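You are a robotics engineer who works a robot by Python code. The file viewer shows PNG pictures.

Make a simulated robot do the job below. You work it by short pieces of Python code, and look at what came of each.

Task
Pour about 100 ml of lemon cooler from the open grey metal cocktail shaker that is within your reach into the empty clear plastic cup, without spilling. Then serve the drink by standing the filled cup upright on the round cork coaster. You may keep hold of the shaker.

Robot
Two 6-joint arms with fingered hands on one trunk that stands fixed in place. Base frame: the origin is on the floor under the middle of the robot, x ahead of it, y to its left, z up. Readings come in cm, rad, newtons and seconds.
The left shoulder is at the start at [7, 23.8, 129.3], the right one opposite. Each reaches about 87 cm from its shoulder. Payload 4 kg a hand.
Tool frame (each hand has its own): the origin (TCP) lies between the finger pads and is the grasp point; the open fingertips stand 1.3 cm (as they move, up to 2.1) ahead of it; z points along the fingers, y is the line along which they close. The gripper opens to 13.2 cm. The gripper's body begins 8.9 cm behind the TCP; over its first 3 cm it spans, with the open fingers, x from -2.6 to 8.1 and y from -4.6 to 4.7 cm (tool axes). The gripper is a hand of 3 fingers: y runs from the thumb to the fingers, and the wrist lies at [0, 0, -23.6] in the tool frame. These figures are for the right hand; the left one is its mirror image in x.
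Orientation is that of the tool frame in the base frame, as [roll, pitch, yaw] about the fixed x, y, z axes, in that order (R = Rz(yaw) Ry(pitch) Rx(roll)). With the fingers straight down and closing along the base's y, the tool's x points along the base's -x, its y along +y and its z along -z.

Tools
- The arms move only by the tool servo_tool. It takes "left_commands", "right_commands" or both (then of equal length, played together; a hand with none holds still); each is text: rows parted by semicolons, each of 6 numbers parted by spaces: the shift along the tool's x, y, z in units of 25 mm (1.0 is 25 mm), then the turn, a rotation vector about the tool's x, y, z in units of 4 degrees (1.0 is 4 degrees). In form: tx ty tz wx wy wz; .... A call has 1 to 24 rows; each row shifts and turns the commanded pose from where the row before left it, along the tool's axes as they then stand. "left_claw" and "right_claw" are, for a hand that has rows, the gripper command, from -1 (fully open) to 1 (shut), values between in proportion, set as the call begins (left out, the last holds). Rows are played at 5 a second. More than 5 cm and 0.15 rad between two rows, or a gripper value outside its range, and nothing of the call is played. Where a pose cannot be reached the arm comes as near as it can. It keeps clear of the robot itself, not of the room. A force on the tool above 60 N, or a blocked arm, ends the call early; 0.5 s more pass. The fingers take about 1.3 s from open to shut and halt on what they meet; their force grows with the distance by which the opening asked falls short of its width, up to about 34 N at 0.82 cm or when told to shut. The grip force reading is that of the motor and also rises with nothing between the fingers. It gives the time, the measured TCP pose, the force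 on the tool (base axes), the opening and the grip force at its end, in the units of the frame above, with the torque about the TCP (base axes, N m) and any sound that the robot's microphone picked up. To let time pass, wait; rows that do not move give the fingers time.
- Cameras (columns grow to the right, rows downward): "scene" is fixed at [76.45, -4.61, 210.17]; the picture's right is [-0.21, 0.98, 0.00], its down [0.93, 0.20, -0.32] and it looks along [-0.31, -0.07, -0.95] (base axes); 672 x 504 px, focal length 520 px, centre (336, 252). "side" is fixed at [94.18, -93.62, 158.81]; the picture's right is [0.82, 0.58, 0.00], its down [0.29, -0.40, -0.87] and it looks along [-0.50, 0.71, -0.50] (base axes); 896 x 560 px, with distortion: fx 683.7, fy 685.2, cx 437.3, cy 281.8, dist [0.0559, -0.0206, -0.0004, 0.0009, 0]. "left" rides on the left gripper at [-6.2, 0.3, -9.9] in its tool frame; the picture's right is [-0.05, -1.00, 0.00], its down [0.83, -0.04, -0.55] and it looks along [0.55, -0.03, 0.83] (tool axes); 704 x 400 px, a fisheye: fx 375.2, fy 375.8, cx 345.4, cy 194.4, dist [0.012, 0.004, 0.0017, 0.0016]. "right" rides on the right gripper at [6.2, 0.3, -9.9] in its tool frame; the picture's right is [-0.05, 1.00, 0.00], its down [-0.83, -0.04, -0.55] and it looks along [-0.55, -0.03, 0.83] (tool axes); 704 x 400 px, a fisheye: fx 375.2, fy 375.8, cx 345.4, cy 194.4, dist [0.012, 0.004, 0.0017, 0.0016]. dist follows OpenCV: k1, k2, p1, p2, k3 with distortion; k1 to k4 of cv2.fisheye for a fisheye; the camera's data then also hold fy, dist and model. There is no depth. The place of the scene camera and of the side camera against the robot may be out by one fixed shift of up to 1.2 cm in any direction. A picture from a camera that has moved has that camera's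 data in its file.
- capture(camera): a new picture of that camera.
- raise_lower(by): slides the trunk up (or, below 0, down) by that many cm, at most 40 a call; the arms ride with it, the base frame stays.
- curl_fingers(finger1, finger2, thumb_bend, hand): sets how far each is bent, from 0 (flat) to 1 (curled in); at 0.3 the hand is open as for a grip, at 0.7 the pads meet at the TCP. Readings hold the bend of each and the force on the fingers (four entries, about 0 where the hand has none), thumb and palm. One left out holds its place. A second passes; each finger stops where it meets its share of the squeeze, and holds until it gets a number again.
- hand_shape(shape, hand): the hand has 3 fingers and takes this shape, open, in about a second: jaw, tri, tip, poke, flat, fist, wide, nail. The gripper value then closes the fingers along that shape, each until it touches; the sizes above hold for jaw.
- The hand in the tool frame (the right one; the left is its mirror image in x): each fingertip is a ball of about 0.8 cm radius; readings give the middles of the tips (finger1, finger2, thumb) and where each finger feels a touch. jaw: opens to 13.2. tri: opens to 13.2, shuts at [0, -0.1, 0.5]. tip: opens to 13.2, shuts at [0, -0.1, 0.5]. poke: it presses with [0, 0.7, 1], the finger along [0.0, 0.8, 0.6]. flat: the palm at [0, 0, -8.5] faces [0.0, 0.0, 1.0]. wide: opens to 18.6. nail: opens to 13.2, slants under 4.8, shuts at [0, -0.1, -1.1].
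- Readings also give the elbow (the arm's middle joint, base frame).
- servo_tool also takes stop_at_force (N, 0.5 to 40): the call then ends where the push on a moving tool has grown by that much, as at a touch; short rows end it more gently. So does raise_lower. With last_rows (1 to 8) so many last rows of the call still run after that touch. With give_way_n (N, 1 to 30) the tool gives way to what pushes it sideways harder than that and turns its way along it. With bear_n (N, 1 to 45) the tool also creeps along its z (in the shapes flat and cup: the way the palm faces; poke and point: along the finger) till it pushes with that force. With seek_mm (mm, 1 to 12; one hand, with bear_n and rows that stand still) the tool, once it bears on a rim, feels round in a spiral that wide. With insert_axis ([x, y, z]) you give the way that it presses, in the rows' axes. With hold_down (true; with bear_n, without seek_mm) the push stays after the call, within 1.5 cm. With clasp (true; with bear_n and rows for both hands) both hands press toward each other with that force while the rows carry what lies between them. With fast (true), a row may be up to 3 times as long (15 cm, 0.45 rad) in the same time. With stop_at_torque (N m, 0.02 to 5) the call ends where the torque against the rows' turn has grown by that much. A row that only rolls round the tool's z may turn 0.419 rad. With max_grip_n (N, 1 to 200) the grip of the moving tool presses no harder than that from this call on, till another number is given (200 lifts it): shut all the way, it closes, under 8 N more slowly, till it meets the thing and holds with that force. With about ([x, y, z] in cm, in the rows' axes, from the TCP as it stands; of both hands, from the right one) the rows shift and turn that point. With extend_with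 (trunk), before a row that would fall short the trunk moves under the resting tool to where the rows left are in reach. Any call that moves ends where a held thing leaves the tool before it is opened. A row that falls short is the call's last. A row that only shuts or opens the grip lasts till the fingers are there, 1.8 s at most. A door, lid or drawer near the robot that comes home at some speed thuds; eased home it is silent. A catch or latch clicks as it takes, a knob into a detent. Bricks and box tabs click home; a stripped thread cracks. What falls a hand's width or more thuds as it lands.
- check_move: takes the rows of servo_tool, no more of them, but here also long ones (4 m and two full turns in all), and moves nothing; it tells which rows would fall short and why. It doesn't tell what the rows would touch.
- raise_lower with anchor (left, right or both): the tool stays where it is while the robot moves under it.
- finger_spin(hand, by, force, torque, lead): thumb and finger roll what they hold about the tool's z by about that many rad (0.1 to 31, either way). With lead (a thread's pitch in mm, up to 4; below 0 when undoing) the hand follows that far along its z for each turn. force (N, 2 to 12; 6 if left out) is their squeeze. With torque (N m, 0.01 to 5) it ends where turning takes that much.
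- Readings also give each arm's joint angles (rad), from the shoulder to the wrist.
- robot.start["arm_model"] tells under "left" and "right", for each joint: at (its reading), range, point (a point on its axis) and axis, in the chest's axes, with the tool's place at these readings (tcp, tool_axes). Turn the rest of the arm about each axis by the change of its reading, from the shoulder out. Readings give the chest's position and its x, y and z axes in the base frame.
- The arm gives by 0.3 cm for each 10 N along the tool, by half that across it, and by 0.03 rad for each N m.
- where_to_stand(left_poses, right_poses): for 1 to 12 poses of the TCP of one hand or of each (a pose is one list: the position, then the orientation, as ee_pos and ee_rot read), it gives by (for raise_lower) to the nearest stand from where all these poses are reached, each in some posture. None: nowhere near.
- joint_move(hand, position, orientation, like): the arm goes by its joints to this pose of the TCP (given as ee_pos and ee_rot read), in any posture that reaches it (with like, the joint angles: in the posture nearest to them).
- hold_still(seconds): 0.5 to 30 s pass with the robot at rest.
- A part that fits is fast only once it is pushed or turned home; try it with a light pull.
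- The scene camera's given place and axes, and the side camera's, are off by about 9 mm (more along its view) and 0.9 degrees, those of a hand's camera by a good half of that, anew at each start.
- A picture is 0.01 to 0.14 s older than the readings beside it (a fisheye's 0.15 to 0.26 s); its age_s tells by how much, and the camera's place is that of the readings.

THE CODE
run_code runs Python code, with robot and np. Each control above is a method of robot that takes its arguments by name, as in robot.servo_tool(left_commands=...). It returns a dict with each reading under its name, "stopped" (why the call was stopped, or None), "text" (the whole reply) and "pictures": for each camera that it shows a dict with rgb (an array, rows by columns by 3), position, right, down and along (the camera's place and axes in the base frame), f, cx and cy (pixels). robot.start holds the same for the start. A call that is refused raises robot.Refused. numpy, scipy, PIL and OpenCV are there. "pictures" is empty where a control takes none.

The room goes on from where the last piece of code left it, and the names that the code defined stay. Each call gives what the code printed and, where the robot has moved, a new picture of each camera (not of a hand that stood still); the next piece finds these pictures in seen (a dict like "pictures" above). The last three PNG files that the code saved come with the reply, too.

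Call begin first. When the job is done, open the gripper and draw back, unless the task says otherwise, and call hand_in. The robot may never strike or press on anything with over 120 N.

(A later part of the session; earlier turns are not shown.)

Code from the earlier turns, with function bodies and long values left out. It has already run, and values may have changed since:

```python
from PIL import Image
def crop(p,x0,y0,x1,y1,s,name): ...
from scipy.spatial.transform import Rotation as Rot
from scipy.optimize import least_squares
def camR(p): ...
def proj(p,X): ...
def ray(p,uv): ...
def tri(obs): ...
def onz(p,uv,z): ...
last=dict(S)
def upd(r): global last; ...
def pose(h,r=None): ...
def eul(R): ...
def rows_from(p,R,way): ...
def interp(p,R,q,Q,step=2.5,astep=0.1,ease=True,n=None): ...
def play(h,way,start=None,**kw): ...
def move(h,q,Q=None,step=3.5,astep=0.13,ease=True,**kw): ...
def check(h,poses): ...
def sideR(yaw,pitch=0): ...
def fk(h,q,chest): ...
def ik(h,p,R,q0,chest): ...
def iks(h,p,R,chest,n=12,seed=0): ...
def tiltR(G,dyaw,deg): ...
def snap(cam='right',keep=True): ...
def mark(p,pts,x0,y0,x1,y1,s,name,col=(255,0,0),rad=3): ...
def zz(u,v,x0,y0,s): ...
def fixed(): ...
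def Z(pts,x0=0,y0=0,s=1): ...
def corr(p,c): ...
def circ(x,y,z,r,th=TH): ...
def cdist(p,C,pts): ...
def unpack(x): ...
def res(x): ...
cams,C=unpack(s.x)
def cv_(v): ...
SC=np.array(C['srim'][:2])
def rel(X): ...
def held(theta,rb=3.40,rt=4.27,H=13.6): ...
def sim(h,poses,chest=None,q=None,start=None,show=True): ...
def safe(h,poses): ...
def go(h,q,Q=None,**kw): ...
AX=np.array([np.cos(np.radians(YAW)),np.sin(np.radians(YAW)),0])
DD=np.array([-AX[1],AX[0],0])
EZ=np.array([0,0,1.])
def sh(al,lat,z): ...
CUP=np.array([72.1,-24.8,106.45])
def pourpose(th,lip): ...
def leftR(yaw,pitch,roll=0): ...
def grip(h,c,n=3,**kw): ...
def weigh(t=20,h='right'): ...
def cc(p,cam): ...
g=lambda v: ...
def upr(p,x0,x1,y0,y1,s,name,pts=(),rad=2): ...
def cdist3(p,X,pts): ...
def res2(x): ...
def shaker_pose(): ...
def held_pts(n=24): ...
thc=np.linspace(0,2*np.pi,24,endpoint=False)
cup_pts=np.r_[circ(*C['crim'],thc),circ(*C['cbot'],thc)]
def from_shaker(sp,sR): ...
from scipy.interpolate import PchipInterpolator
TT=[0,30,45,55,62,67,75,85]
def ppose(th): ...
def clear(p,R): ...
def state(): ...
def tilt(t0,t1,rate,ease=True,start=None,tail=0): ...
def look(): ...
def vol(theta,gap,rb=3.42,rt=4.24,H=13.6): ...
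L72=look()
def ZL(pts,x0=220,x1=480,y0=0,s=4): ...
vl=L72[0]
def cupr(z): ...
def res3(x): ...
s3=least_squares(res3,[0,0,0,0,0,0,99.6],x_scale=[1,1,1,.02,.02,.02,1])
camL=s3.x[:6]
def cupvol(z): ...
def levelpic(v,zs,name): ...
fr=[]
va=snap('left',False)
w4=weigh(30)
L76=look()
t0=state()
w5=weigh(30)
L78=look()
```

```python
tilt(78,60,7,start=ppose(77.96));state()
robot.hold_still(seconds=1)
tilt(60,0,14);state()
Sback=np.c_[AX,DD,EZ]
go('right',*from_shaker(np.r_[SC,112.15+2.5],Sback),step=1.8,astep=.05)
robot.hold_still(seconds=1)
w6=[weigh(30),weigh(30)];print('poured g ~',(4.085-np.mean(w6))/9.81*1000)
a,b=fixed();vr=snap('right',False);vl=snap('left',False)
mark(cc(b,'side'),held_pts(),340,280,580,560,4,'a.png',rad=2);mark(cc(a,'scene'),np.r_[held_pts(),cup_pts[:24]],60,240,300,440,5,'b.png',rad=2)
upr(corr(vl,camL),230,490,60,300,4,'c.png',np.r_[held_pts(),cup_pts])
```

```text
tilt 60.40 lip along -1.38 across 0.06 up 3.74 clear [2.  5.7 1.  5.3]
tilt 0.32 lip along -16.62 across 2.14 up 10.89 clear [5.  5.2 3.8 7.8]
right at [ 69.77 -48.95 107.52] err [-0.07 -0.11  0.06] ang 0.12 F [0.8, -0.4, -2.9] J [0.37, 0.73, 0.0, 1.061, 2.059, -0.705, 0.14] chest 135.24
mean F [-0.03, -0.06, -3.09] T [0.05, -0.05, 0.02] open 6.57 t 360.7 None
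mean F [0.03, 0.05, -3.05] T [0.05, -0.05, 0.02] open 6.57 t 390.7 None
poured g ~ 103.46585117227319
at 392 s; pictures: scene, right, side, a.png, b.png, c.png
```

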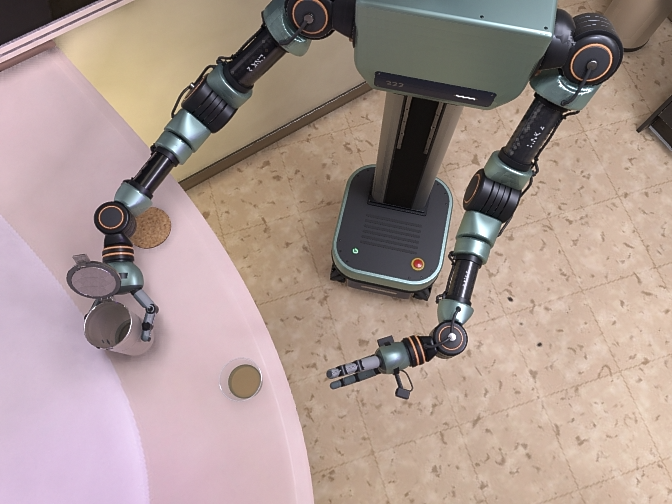

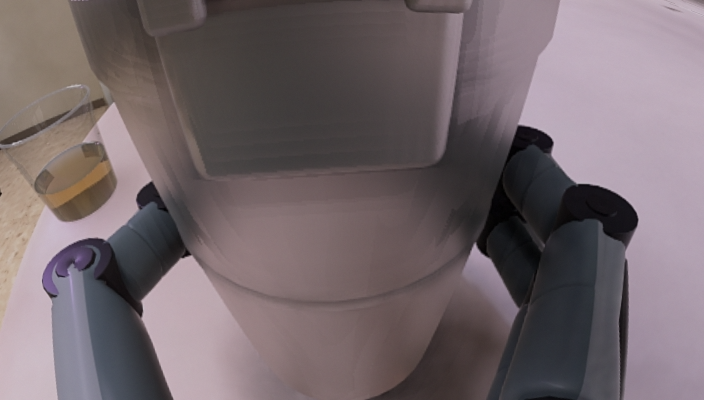

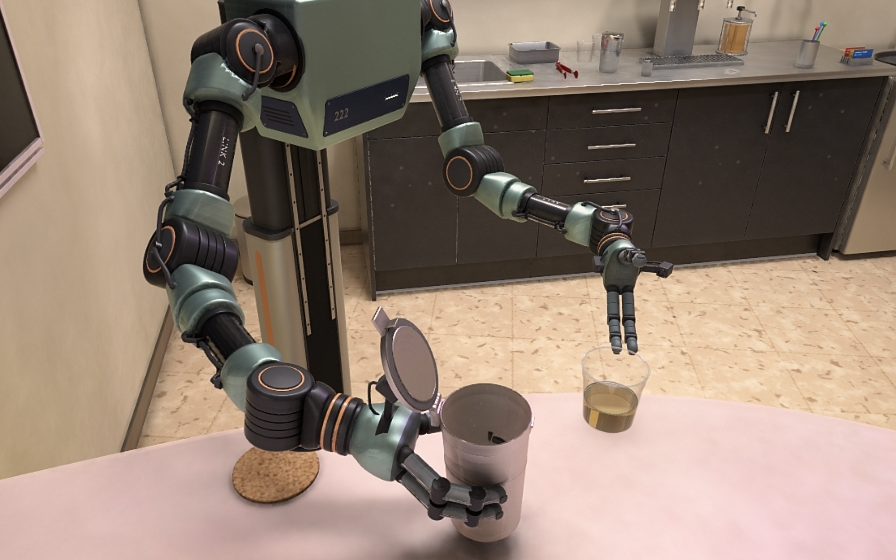

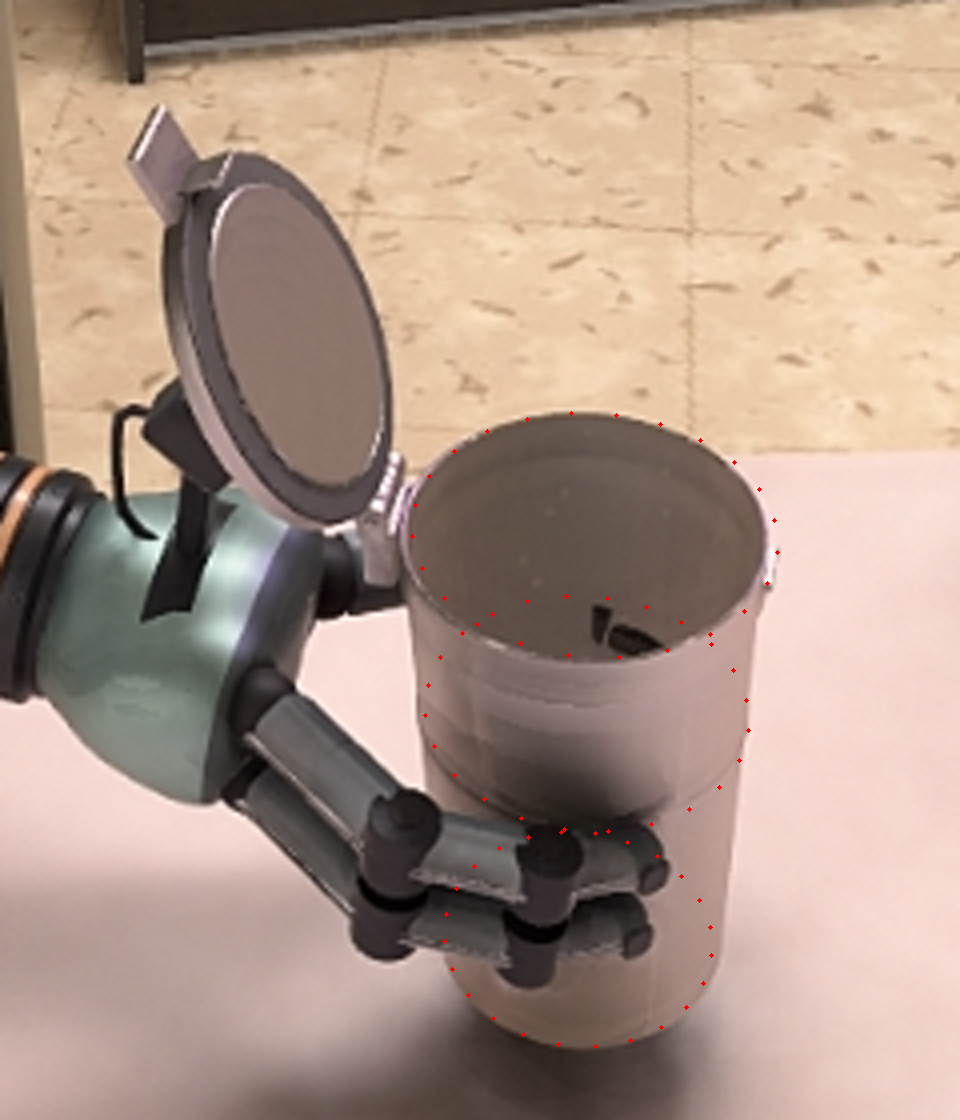

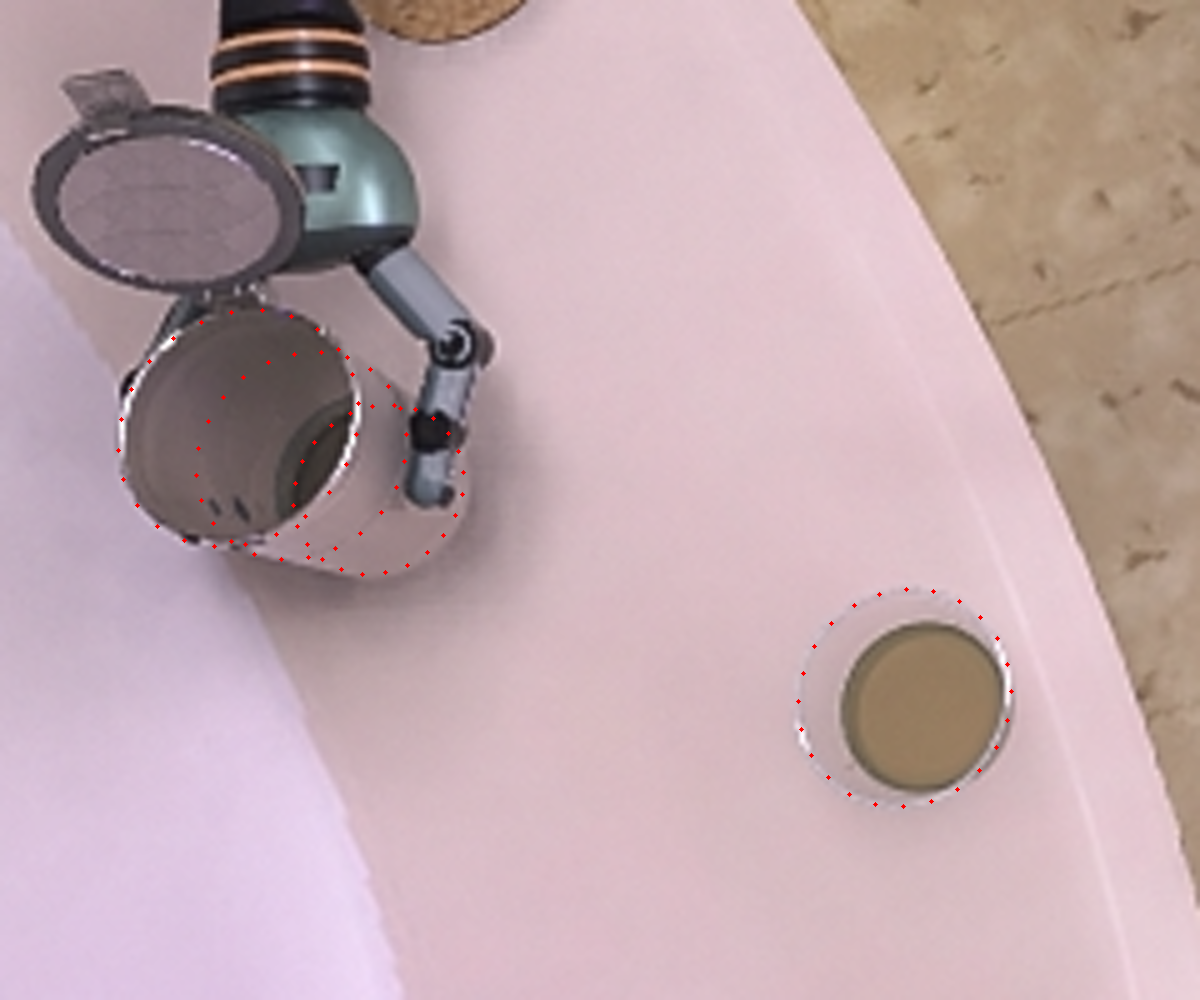

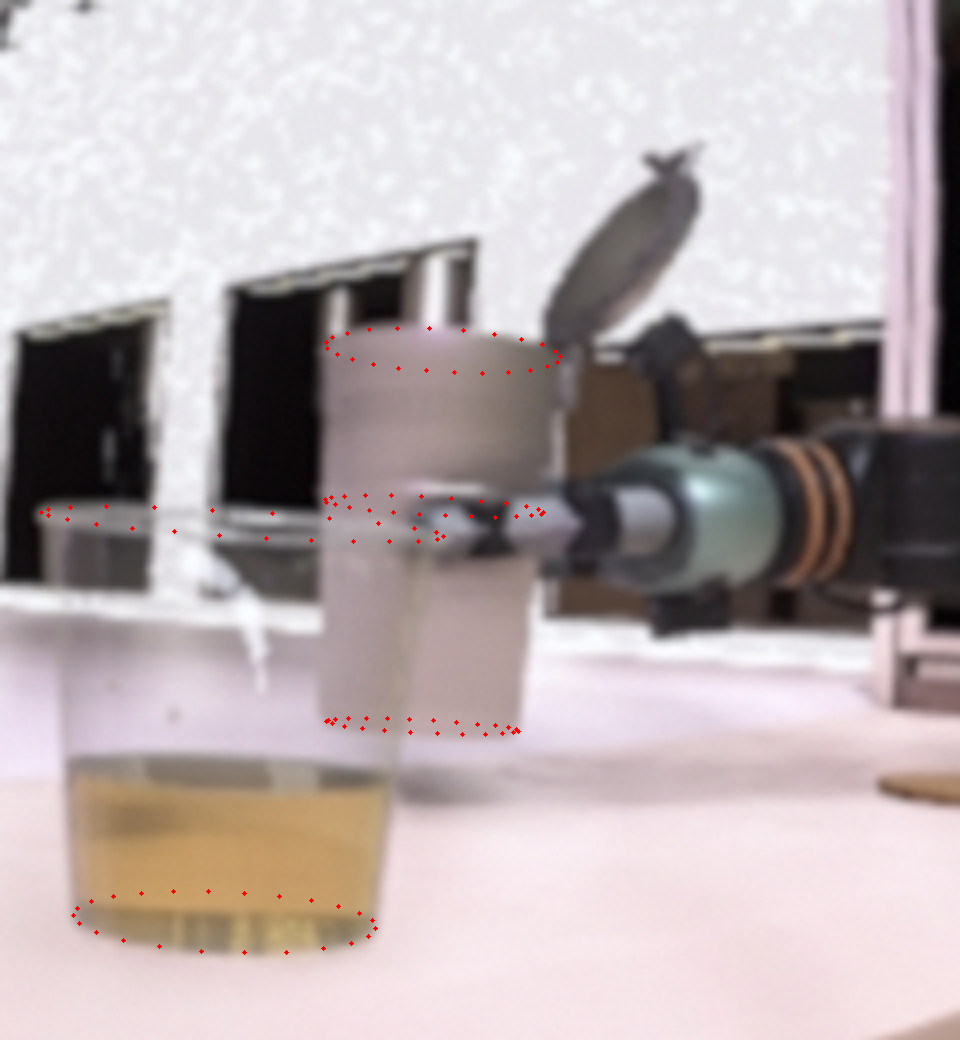

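```python
p,R=pose('right')
R2=Rot.from_rotvec(DD*np.radians(.7)).as_matrix()@R
go('right',p-1.7*EZ,R2,step=.6)
p,R=pose('right')
r=move('right',p-1.3*EZ,R,step=.12,ease=False,stop_at_force=3)
print(r['text'][:200]);weigh(2);print(shaker_pose()[0],last['right_ee_pos'])
```

```text
right at [ 69.95 -48.99 105.83] err [ 0.17 -0.06  0.01] ang 0.27 F [-0.4, -0.2, -2.7] J [0.387, 0.707, 0.0, 1.009, 2.054, -0.724, 0.096] chest 135.24
STOPPED: stopped in row 8 (right hand): the force on the tool changed by as much as was asked; the commanded pose now lies on the row's line, as far along as the tool got
right at [ 69.85 -48.8  105.19] err [-0.1   0.19  0.66] ang 0.22 F [-0.6, 0.1, -2.0] J [0.389, 0.696, 0.0, 0.99, 2.063, -0.728, 0.07] chest 135.24
time: 395.6
left_ee_pos: [67.67, -7.26, 105.01]
left_ee_rot: [-1.577, -0.008, -2.616]
left_force: [-0.4, -0.4, 0.1]
left_wrist_torque: [0.03, 0.0, 0.01]
left_opening: 13.21
left_grasp_force: 0.1
left_
mean F [0.01, 0.38, -0.89] T [-0.03, -0.09, -0.01] open 6.57 t 397.6 None
[ 68.697 -49.252 112.402] [69.86, -48.81, 105.19]
at 398 s; pictures: scene, right, side
```

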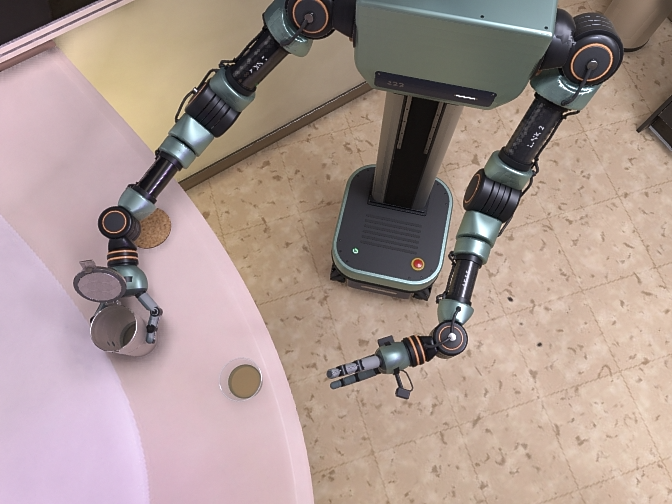

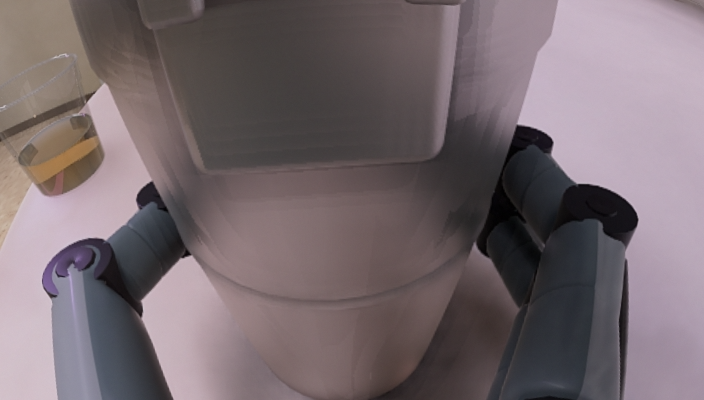

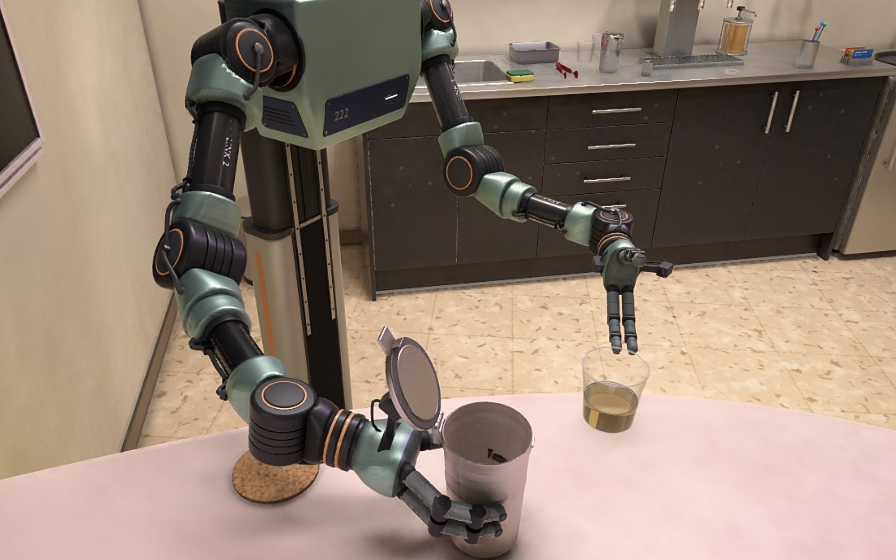

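```python
p,R=pose('right');move('right',p-.05*EZ,R)
grip('right',1,4,max_grip_n=8)
grip('right',-.35,4)
grip('right',-1,5)
p,R=pose('right')
go('right',sh(-9.5,0,105.9),sideR(23,9),step=1.5)
W4=[(sh(-9.7,0,105.6),sideR(24,16)),(sh(-9.5,10,106),sideR(27,25)),(np.array([58.5,-32,109.]),sideR(22,27)),(np.array([61,-24.8,107.]),sideR(0,22))]
q=sim('right',W4);check('right',W4)
CO=np.array([43.96,-55.93,98.7])
W5=[(np.array([72.1,-24.8,103.6]),sideR(0,22)),(np.array([72.1,-24.8,107]),sideR(0,22)),(np.array([58,-35,107]),sideR(-25,22)),(np.array([48,-47,107]),sideR(-48,22)),(np.array([44,-55.9,107]),sideR(-58,22)),(np.array([44,-55.9,104]),sideR(-58,22)),(np.array([39.5,-48.7,108]),sideR(-58,22))]
sim('right',W5,q=q,start=W4[-1]);check('right',W4+W5)
```

```text
right at [ 69.86 -48.81 105.19] err [0.   0.   0.05] ang 0.0 F [0.7, 0.4, -0.5] J [0.389, 0.696, 0.0, 0.988, 2.063, -0.728, 0.068] chest 135.24
{'right_ee_pos': [69.76, -48.8, 105.07], 'right_force': [1.2, -0.1, -1.0], 'right_mean force': [0.33, -0.02, -0.7], 'right_wrist_torque': [-0.09, -0.08, 0.0], 'right_opening': 6.79, 'right_grasp_force': 8.7, 'right_bend': [0.49, 0.5, 0.49], 'right_finger forces': [5.1, 6.3, 0.0, 0.0, 11.3, 0.0], 'right_fingertips': [[1.24, 4.28, 0.48], [-1.2, 4.26, 0.56], [0.0, -4.31, 0.37]], 'right_touch': [[1.22, 3.66, 0.33], [-1.05, 3.56, 0.27], [0.0, -3.77, 0.09]]}
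{'right_ee_pos': [69.82, -48.81, 105.05], 'right_force': [-0.1, 0.8, 0.4], 'right_mean force': [0.08, 0.02, -0.05], 'right_wrist_torque': [-0.02, -0.03, -0.03], 'right_opening': 8.45, 'right_grasp_force': 0.1, 'right_bend': [0.43, 0.43, 0.44], 'right_finger forces': [0.1, 0.1, 0.1, 0.0, 0.0, 0.1], 'right_fingertips': [[1.23, 5.24, 0.55], [-1.19, 5.23, 0.51], [0.04, -5.27, 0.38]]}
{'right_ee_pos': [69.82, -48.81, 105.05], 'right_force': [-0.3, -0.2, 0.3], 'right_mean force': [0.05, -0.14, -0.03], 'right_wrist_torque': [-0.01, 0.01, 0.05], 'right_opening': 13.2, 'right_grasp_force': 0.0, 'right_bend': [0.3, 0.3, 0.28], 'right_finger forces': [0.1, 0.0, 0.0, 0.0, 0.0, 0.0], 'right_fingertips': [[1.24, 7.33, 0.51], [-1.2, 7.44, 0.51], [-0.09, -7.49, 0.58]]}
right at [ 59.73 -53.22 106.04] err [-0.16 -0.01  0.14] ang 0.41 F [-0.5, 0.4, -0.4] J [-0.024, 1.002, 0.0, 1.225, 2.616, -0.684, -0.136] chest 135.35
[ 59.7 -53.3 105.6] [-0.01  1.03  0.    1.25  2.39 -0.69  0.07] err 0.00 dq 0.08 [[10.0, -52.0, 119.0], [39.0, -63.0, 112.0]]
[ 55.8 -44.1 106. ] [-0.37  1.33  0.    1.71  2.48 -0.32  0.25] err 0.00 dq 0.08 [[7.0, -55.0, 127.0], [37.0, -54.0, 116.0]]
[ 58.5 -32.  109. ] [-0.06  0.85  0.    2.02  0.94 -0.71  1.51] err 0.00 dq 0.26 [[9.0, -48.0, 114.0], [39.0, -40.0, 120.0]]
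[ 61.  -24.8 107. ] [-0.01  0.04  0.    2.08  0.02 -0.88  1.6 ] err 0.00 dq 0.14 [[10.0, -25.0, 103.0], [39.0, -25.0, 116.0]]
every row is in reach
right fingertips at the last pose, as now bent (base frame): [[62.0, -32.2, 107.7], [61.1, -32.3, 105.5], [61.4, -17.3, 106.6]]
[ 72.1 -24.8 103.6] [ 0.29  0.02  0.    1.59  0.02 -0.7   1.57] err 0.00 dq 0.07 [[19.0, -25.0, 106.0], [50.0, -25.0, 112.0]]
[ 72.1 -24.8 107. ] [ 0.32  0.02  0.    1.66  0.02 -0.8   1.57] err 0.00 dq 0.03 [[20.0, -25.0, 106.0], [50.0, -25.0, 116.0]]
[ 58 -35 107] [-0.04  0.09  0.    2.11 -0.44 -1.    2.08] err 0.00 dq 0.05 [[9.0, -27.0, 103.0], [38.0, -26.0, 116.0]]
[ 48 -47 107] [-0.22  0.46  0.    2.23 -0.56 -1.34  2.62] err 0.00 dq 0.05 [[4.0, -38.0, 107.0], [33.0, -31.0, 116.0]]
[ 44.  -55.9 107. ] [-0.31  0.87  0.    2.17 -0.37 -1.52  3.  ] err 0.61 dq 0.07 [[4.0, -49.0, 115.0], [33.0, -37.0, 116.0]]
[ 44.  -55.9 104. ] [-0.33  0.78  0.    2.11 -0.44 -1.44  3.  ] err 0.47 dq 0.04 [[3.0, -47.0, 113.0], [33.0, -37.0, 113.0]]
[ 39.5 -48.7 108. ] [-0.41  0.61  0.    2.41 -0.6  -1.59  2.83] err 0.24 dq 0.06 [[-1.0, -42.0, 110.0], [28.0, -30.0, 117.0]]
right hand would fall short: row 9, 10 (row 9: joint 6 at its end (1 is at the shoulder); short by 1.8 cm and 0.035 rad; another posture of the arm reaches the last pose; with extend_with the robot looks for a place from which the rows are in reach)
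right fingertips at the last pose, as now bent (base frame): [[33.9, -53.6, 108.6], [33.4, -52.8, 106.4], [46.2, -45.2, 107.6]]
at 409 s; pictures: scene, right, side
```

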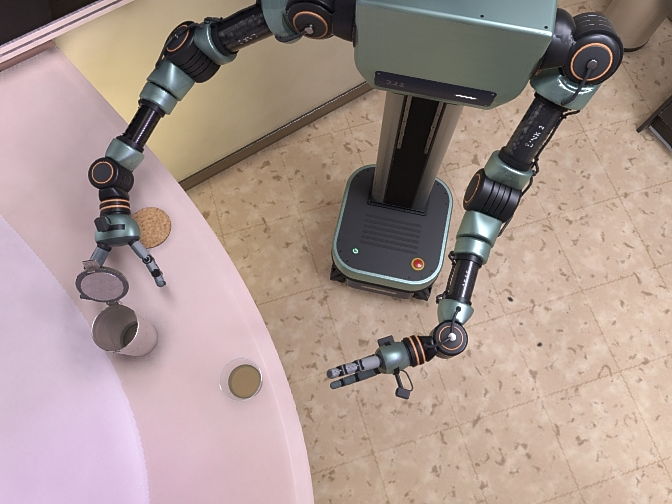

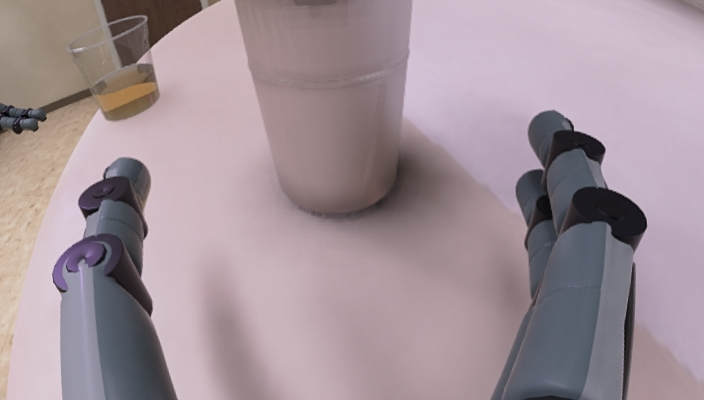

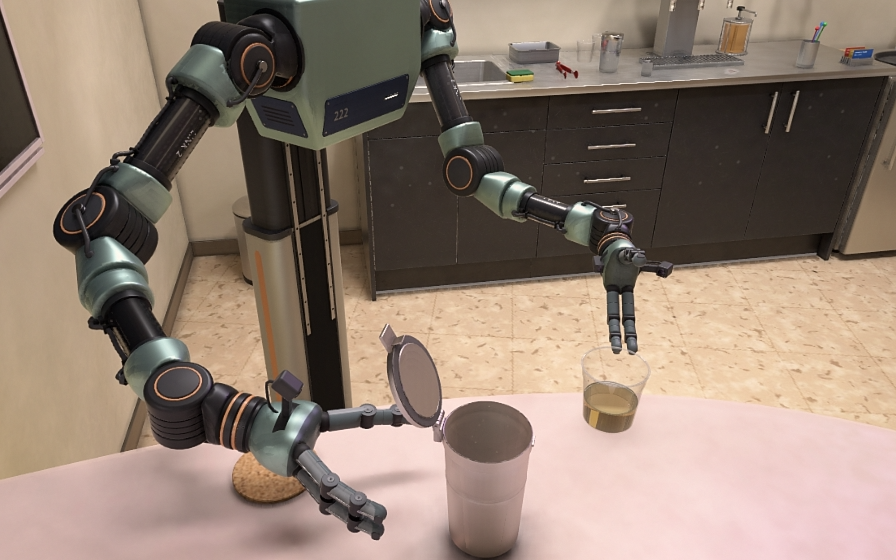

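```python
ch=np.array(last['chest position'])
for pit in (15,22,30,38):
    for yaw in (-60,-70,-80):
        o=[]
        for z in (107,104):
            q,e=ik('right',np.array([44,-55.9,z]),sideR(yaw,pit),[-.3,.7,0,2.1,-.5,-1.4,2.8],ch);o.append('%s e%.2f'%(q.round(2),e))
        print(pit,yaw,*o)
```

```text
15 -60 [-0.32  0.75  0.    2.13 -0.59 -1.46  3.  ] e0.05 [-0.32  0.65  0.    2.06 -0.67 -1.37  3.  ] e0.13
15 -70 [-0.17  0.55  0.    2.05 -0.74 -1.54  2.88] e0.00 [-0.18  0.49  0.    1.98 -0.8  -1.47  2.92] e0.00
15 -80 [-0.03  0.41  0.    1.94 -0.88 -1.63  2.83] e0.00 [-0.05  0.38  0.    1.87 -0.91 -1.57  2.9 ] e0.00
22 -60 [-0.3   0.85  0.    2.17 -0.37 -1.54  3.  ] e0.26 [-0.32  0.76  0.    2.11 -0.45 -1.45  3.  ] e0.05
22 -70 [-0.14  0.64  0.    2.09 -0.53 -1.64  2.87] e0.00 [-0.16  0.57  0.    2.03 -0.59 -1.56  2.9 ] e0.00
22 -80 [-0.    0.48  0.    1.99 -0.7  -1.73  2.81] e0.00 [-0.03  0.44  0.    1.92 -0.73 -1.66  2.86] e0.00
30 -60 [-0.24  0.95  0.    2.17 -0.14 -1.62  3.  ] e0.72 [-0.28  0.88  0.    2.12 -0.21 -1.54  3.  ] e0.38
30 -70 [-0.11  0.76  0.    2.12 -0.27 -1.74  2.91] e0.00 [-0.14  0.69  0.    2.06 -0.35 -1.66  2.91] e0.00
30 -80 [ 0.03  0.59  0.    2.02 -0.46 -1.84  2.83] e0.00 [-0.    0.54  0.    1.96 -0.51 -1.76  2.87] e0.00
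38 -60 [-0.18  1.03  0.    2.15  0.1  -1.67  3.  ] e1.18 [-0.22  0.97  0.    2.11  0.03 -1.59  3.  ] e0.80
38 -70 [-0.08  0.9   0.    2.12  0.01 -1.79  2.99] e0.00 [-0.11  0.82  0.    2.07 -0.08 -1.72  2.97] e0.00
38 -80 [ 0.06  0.7   0.    2.02 -0.2  -1.92  2.89] e0.00 [ 0.03  0.65  0.    1.98 -0.25 -1.84  2.91] e0.00
at 409 s; pictures: none, as the robot has not moved
```

```python
PIT=18
W4=[(sh(-9.7,0,105.8),sideR(24,16)),(sh(-9.7,10,106.3),sideR(27,25)),(np.array([58,-32,109.]),sideR(22,27)),(np.array([62,-24.8,106.]),sideR(0,PIT))]
W5=[(np.array([72.1,-24.8,103.6]),sideR(0,PIT)),(np.array([72.1,-24.8,107]),sideR(0,PIT)),(np.array([58,-36,107]),sideR(-28,PIT)),(np.array([48,-48,107]),sideR(-57,PIT)),(np.array([44,-55.9,107]),sideR(-75,PIT)),(np.array([44,-55.9,104]),sideR(-75,PIT)),(np.array([42,-48.5,107]),sideR(-72,PIT+5))]
sim('right',W4+W5)
assert safe('right',W4+W5)
for w in W4: go('right',*w,step=2.5,astep=.09)
vr=snap('right',False);vrc=cc(vr,'right')
mark(vrc,np.r_[cup_pts,circ(*CUP[:2],101.45,cupr(101.45),thc)],230,10,470,260,4,'a.png',rad=2)
```

```text
[ 59.7 -53.3 105.8] [-0.01  1.04  0.    1.25  2.4  -0.69  0.08] err 0.00 dq 0.08 [[10.0, -52.0, 119.0], [39.0, -63.0, 112.0]]
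[ 55.6 -44.2 106.3] [-0.42  1.39  0.    1.72  2.66 -0.29  0.11] err 0.00 dq 0.12 [[7.0, -56.0, 129.0], [37.0, -54.0, 116.0]]
[ 58. -32. 109.] [-0.08  0.88  0.    2.04  0.94 -0.68  1.54] err 0.00 dq 0.31 [[8.0, -49.0, 115.0], [38.0, -40.0, 120.0]]
[ 62.  -24.8 106. ] [-0.02  0.04  0.    2.01  0.02 -0.73  1.59] err 0.00 dq 0.12 [[9.0, -25.0, 103.0], [40.0, -25.0, 113.0]]
[ 72.1 -24.8 103.6] [ 0.26  0.02  0.    1.58  0.02 -0.59  1.57] err 0.00 dq 0.07 [[18.0, -25.0, 105.0], [50.0, -25.0, 111.0]]
[ 72.1 -24.8 107. ] [ 0.29  0.02  0.    1.65  0.02 -0.69  1.57] err 0.00 dq 0.03 [[19.0, -25.0, 106.0], [50.0, -25.0, 114.0]]
[ 58 -36 107] [-0.05  0.07  0.    2.07 -0.57 -0.92  2.18] err 0.00 dq 0.06 [[8.0, -26.0, 103.0], [38.0, -25.0, 114.0]]
[ 48 -48 107] [-0.14  0.29  0.    2.13 -0.8  -1.34  2.62] err 0.00 dq 0.05 [[6.0, -33.0, 105.0], [36.0, -29.0, 114.0]]
[ 44.  -55.9 107. ] [-0.09  0.5   0.    2.02 -0.73 -1.63  2.84] err 0.00 dq 0.04 [[8.0, -40.0, 107.0], [38.0, -34.0, 114.0]]
[ 44.  -55.9 104. ] [-0.11  0.46  0.    1.95 -0.78 -1.56  2.89] err 0.00 dq 0.04 [[7.0, -38.0, 106.0], [38.0, -34.0, 111.0]]
[ 42.  -48.5 107. ] [-0.13  0.24  0.    2.2  -0.88 -1.63  2.64] err 0.00 dq 0.05 [[6.0, -32.0, 104.0], [35.0, -28.0, 116.0]]
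right at [ 59.9  -53.44 105.62] err [ 0.19 -0.14 -0.18] ang 0.53 F [-0.6, -0.3, -0.3] J [-0.003, 1.04, 0.0, 1.244, 2.405, -0.695, 0.059] chest 135.35
right at [ 55.71 -44.01 106.35] err [0.07 0.15 0.05] ang 0.46 F [0.0, 0.3, -0.7] J [-0.457, 1.436, 0.0, 1.73, 2.871, -0.269, -0.061] chest 135.35
right at [ 58.02 -31.85 109.14] err [0.02 0.15 0.14] ang 0.49 F [-0.4, 0.5, 0.0] J [-0.087, 0.909, 0.0, 2.046, 0.949, -0.674, 1.548] chest 135.28
right at [ 61.82 -25.07 105.93] err [-0.18 -0.27 -0.07] ang 0.35 F [0.2, 0.1, 0.5] J [-0.024, 0.052, 0.0, 2.016, 0.012, -0.737, 1.609] chest 135.21
at 417 s; pictures: scene, right, side, a.png
```

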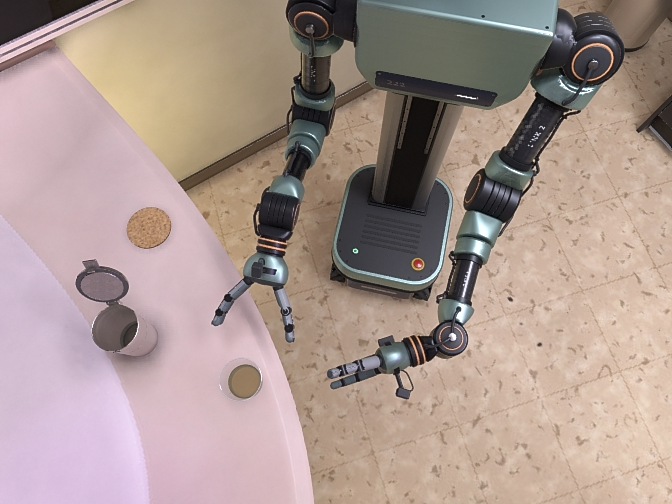

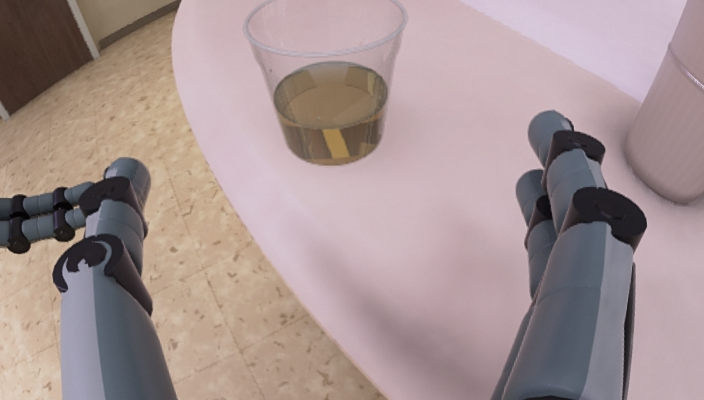

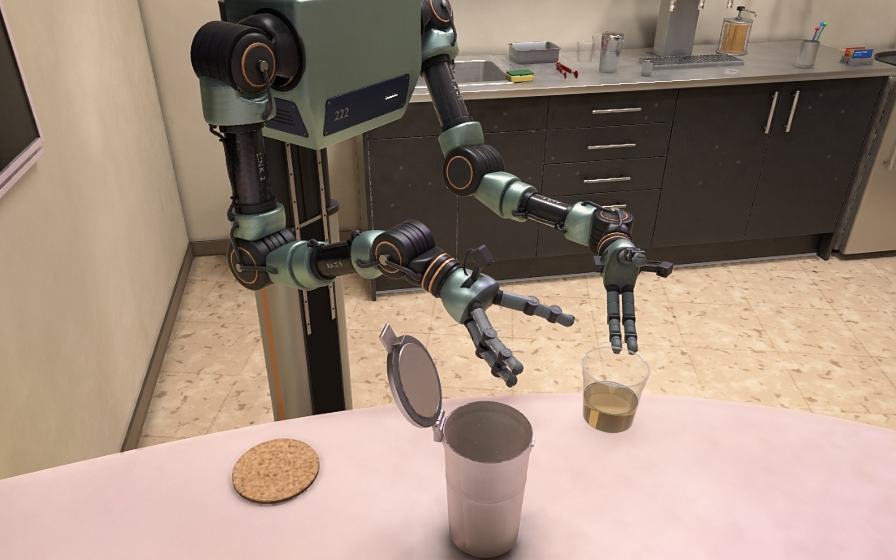

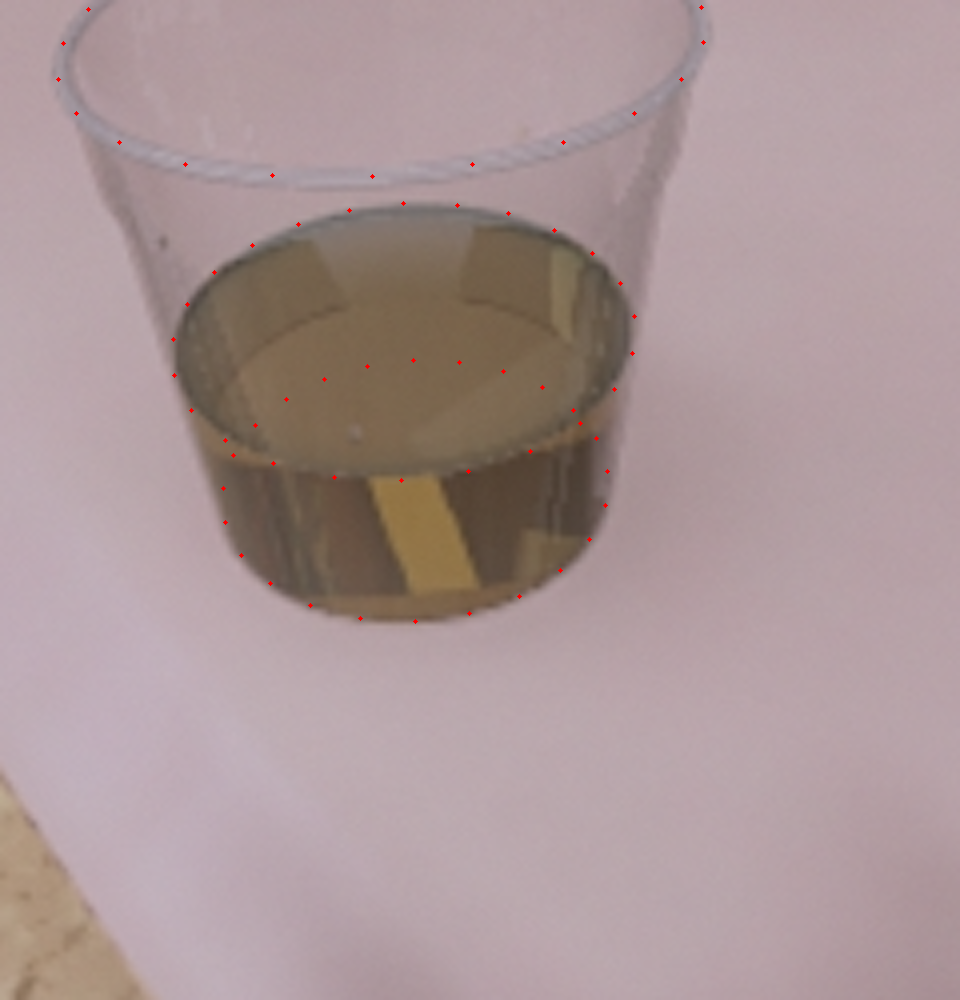

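```python
PIT=14
go('right',[66,-24.8,103.6],sideR(0,PIT),step=1.5)
go('right',[72.1,-24.8,103.2],sideR(0,PIT),step=1.2,stop_at_force=3)
p,R=pose('right')
if np.abs(p-[72.1,-24.8,103.2]).max()>.15: go('right',[72.1,-24.8,103.2],sideR(0,PIT))
grip('right',-.3,3,max_grip_n=5)
grip('right',1,10,max_grip_n=5)
vr=snap('right',False);vl=snap('left',False)
mark(cc(vr,'right'),cup_pts,0,0,704,400,1.5,'a.png',rad=2);upr(corr(vl,camL),230,430,40,260,4,'b.png',cup_pts)
```

```text
right at [ 66.01 -24.77 103.56] err [ 0.01  0.03 -0.04] ang 0.25 F [-0.2, 0.0, 0.5] J [0.056, 0.04, 0.0, 1.799, 0.031, -0.525, 1.583] chest 135.21
right at [ 72.13 -24.71 103.15] err [ 0.03  0.09 -0.05] ang 0.24 F [-1.1, -0.2, 0.1] J [0.237, 0.026, 0.0, 1.557, 0.023, -0.464, 1.571] chest 135.21
{'right_ee_pos': [72.2, -24.99, 103.05], 'right_force': [0.3, -0.1, -0.5], 'right_mean force': [0.18, 0.07, 0.06], 'right_wrist_torque': [0.0, 0.05, 0.0], 'right_opening': 8.61, 'right_grasp_force': 0.0, 'right_bend': [0.44, 0.44, 0.44], 'right_finger forces': [0.1, 0.1, 0.1, 0.0, 0.0, 0.1], 'right_fingertips': [[1.19, 5.08, 0.51], [-1.27, 5.12, 0.5], [0.01, -5.16, 0.45]]}
{'right_ee_pos': [72.2, -24.98, 103.05], 'right_force': [-1.3, 0.3, 0.3], 'right_mean force': [0.05, 0.0, -0.02], 'right_wrist_torque': [-0.04, -0.03, 0.03], 'right_opening': 6.75, 'right_grasp_force': 5.1, 'right_bend': [0.5, 0.51, 0.49], 'right_finger forces': [2.2, 1.7, 0.0, 0.0, 4.3, 0.0], 'right_fingertips': [[1.22, 4.13, 0.6], [-1.24, 3.85, 0.66], [-0.02, -4.54, 0.45]], 'right_touch': [[1.26, 3.42, 0.41], [-1.15, 3.29, 0.44], [0.08, -3.82, 0.34]]}
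at 427 s; pictures: scene, right, side, a.png, b.png
```

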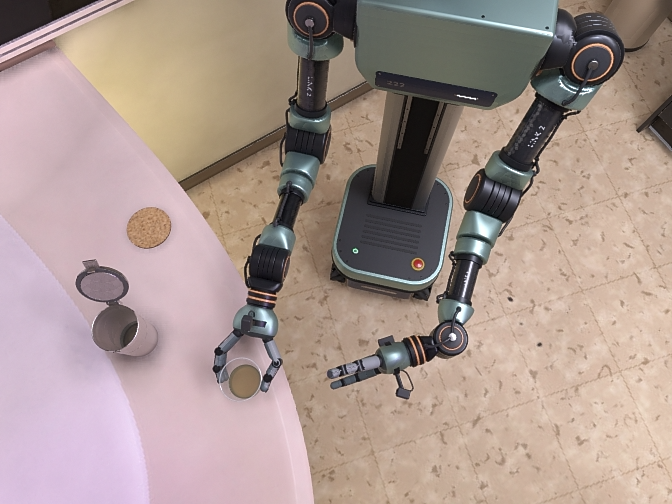

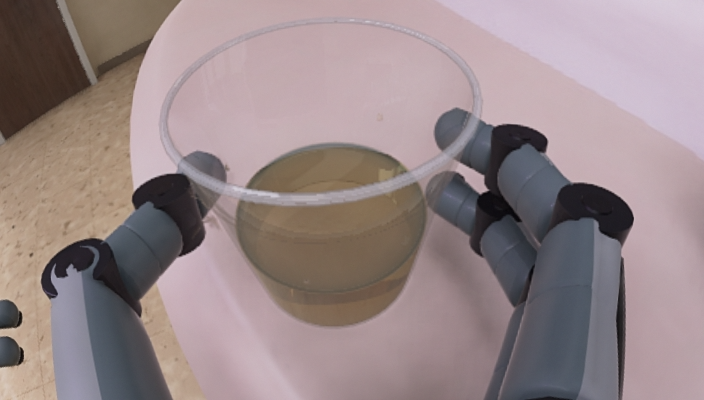

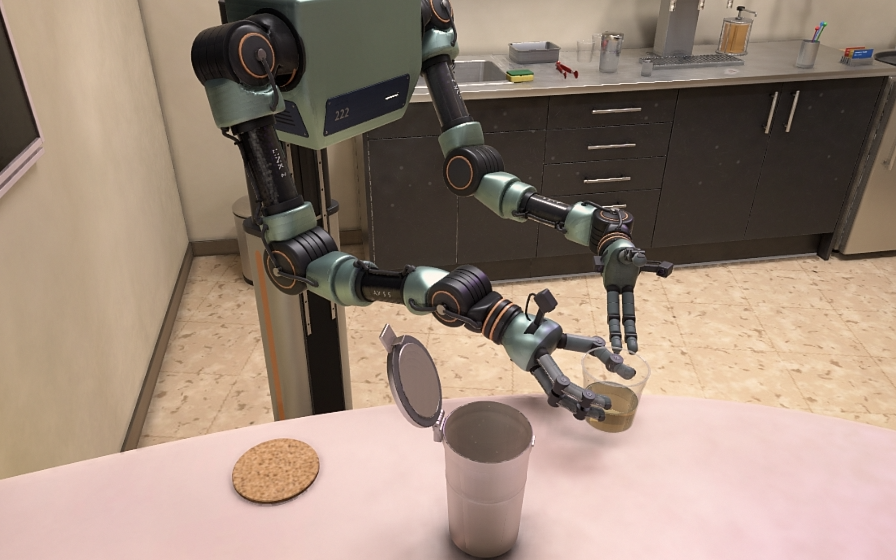

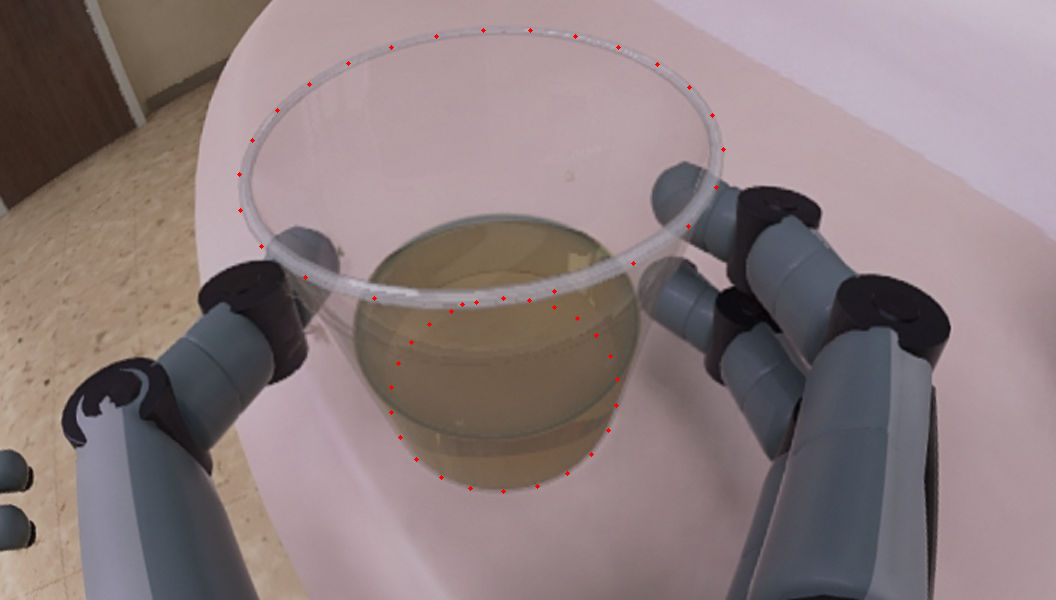

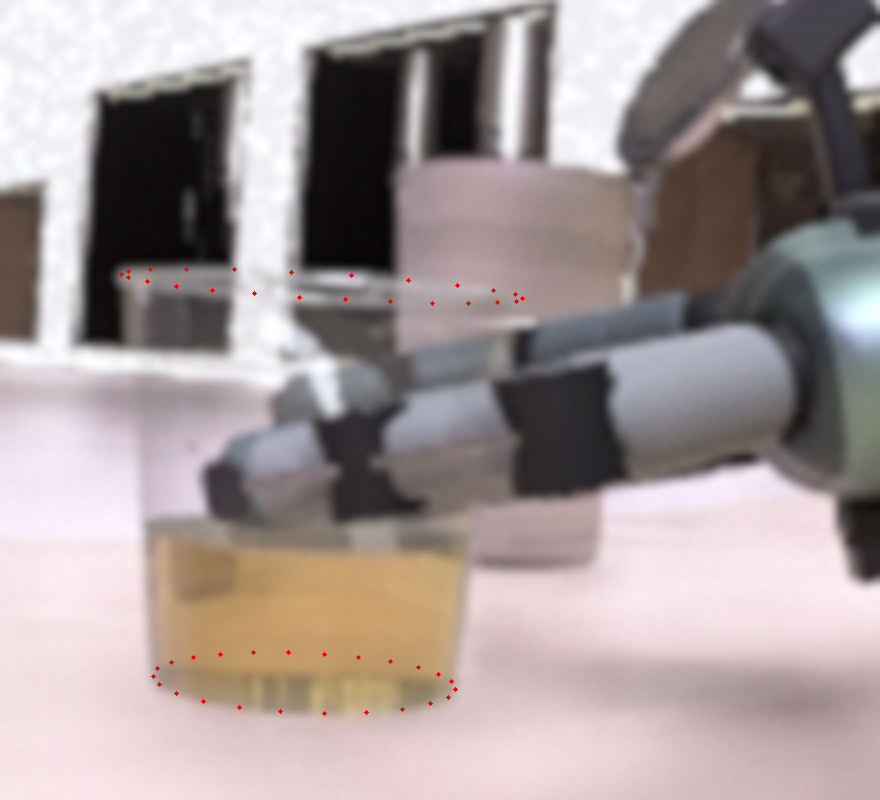

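```python
PC,RC=pose('right');vc0=vr
go('right',PC+1.5*EZ,RC,step=.4)
wc=weigh(15)
def cup_now():
    p,R=pose('right');return (cup_pts-PC)@RC@R.T+p
vr=snap('right',False);vl=snap('left',False)
print(last['right_finger forces'],last['right_touch'])
mark(cc(vr,'right'),cup_now(),0,0,704,400,1.5,'a.png',rad=2);upr(corr(vl,camL),230,430,40,260,4,'b.png',cup_now())
```

```text
right at [ 72.04 -24.86 104.6 ] err [-0.16  0.12  0.05] ang 0.03 F [1.0, 0.0, -2.0] J [0.246, 0.03, 0.0, 1.595, 0.024, -0.511, 1.574] chest 135.21
mean F [0.0, -0.09, -1.17] T [-0.01, 0.02, -0.03] open 6.75 t 443.9 None
[2.3, 2.0, 0.1, 0.0, 4.2, 0.0] [[1.18, 3.45, 0.5], [-1.11, 3.38, 0.36], [0.05, -3.69, 0.38]]
at 445 s; pictures: scene, right, side, a.png, b.png
```

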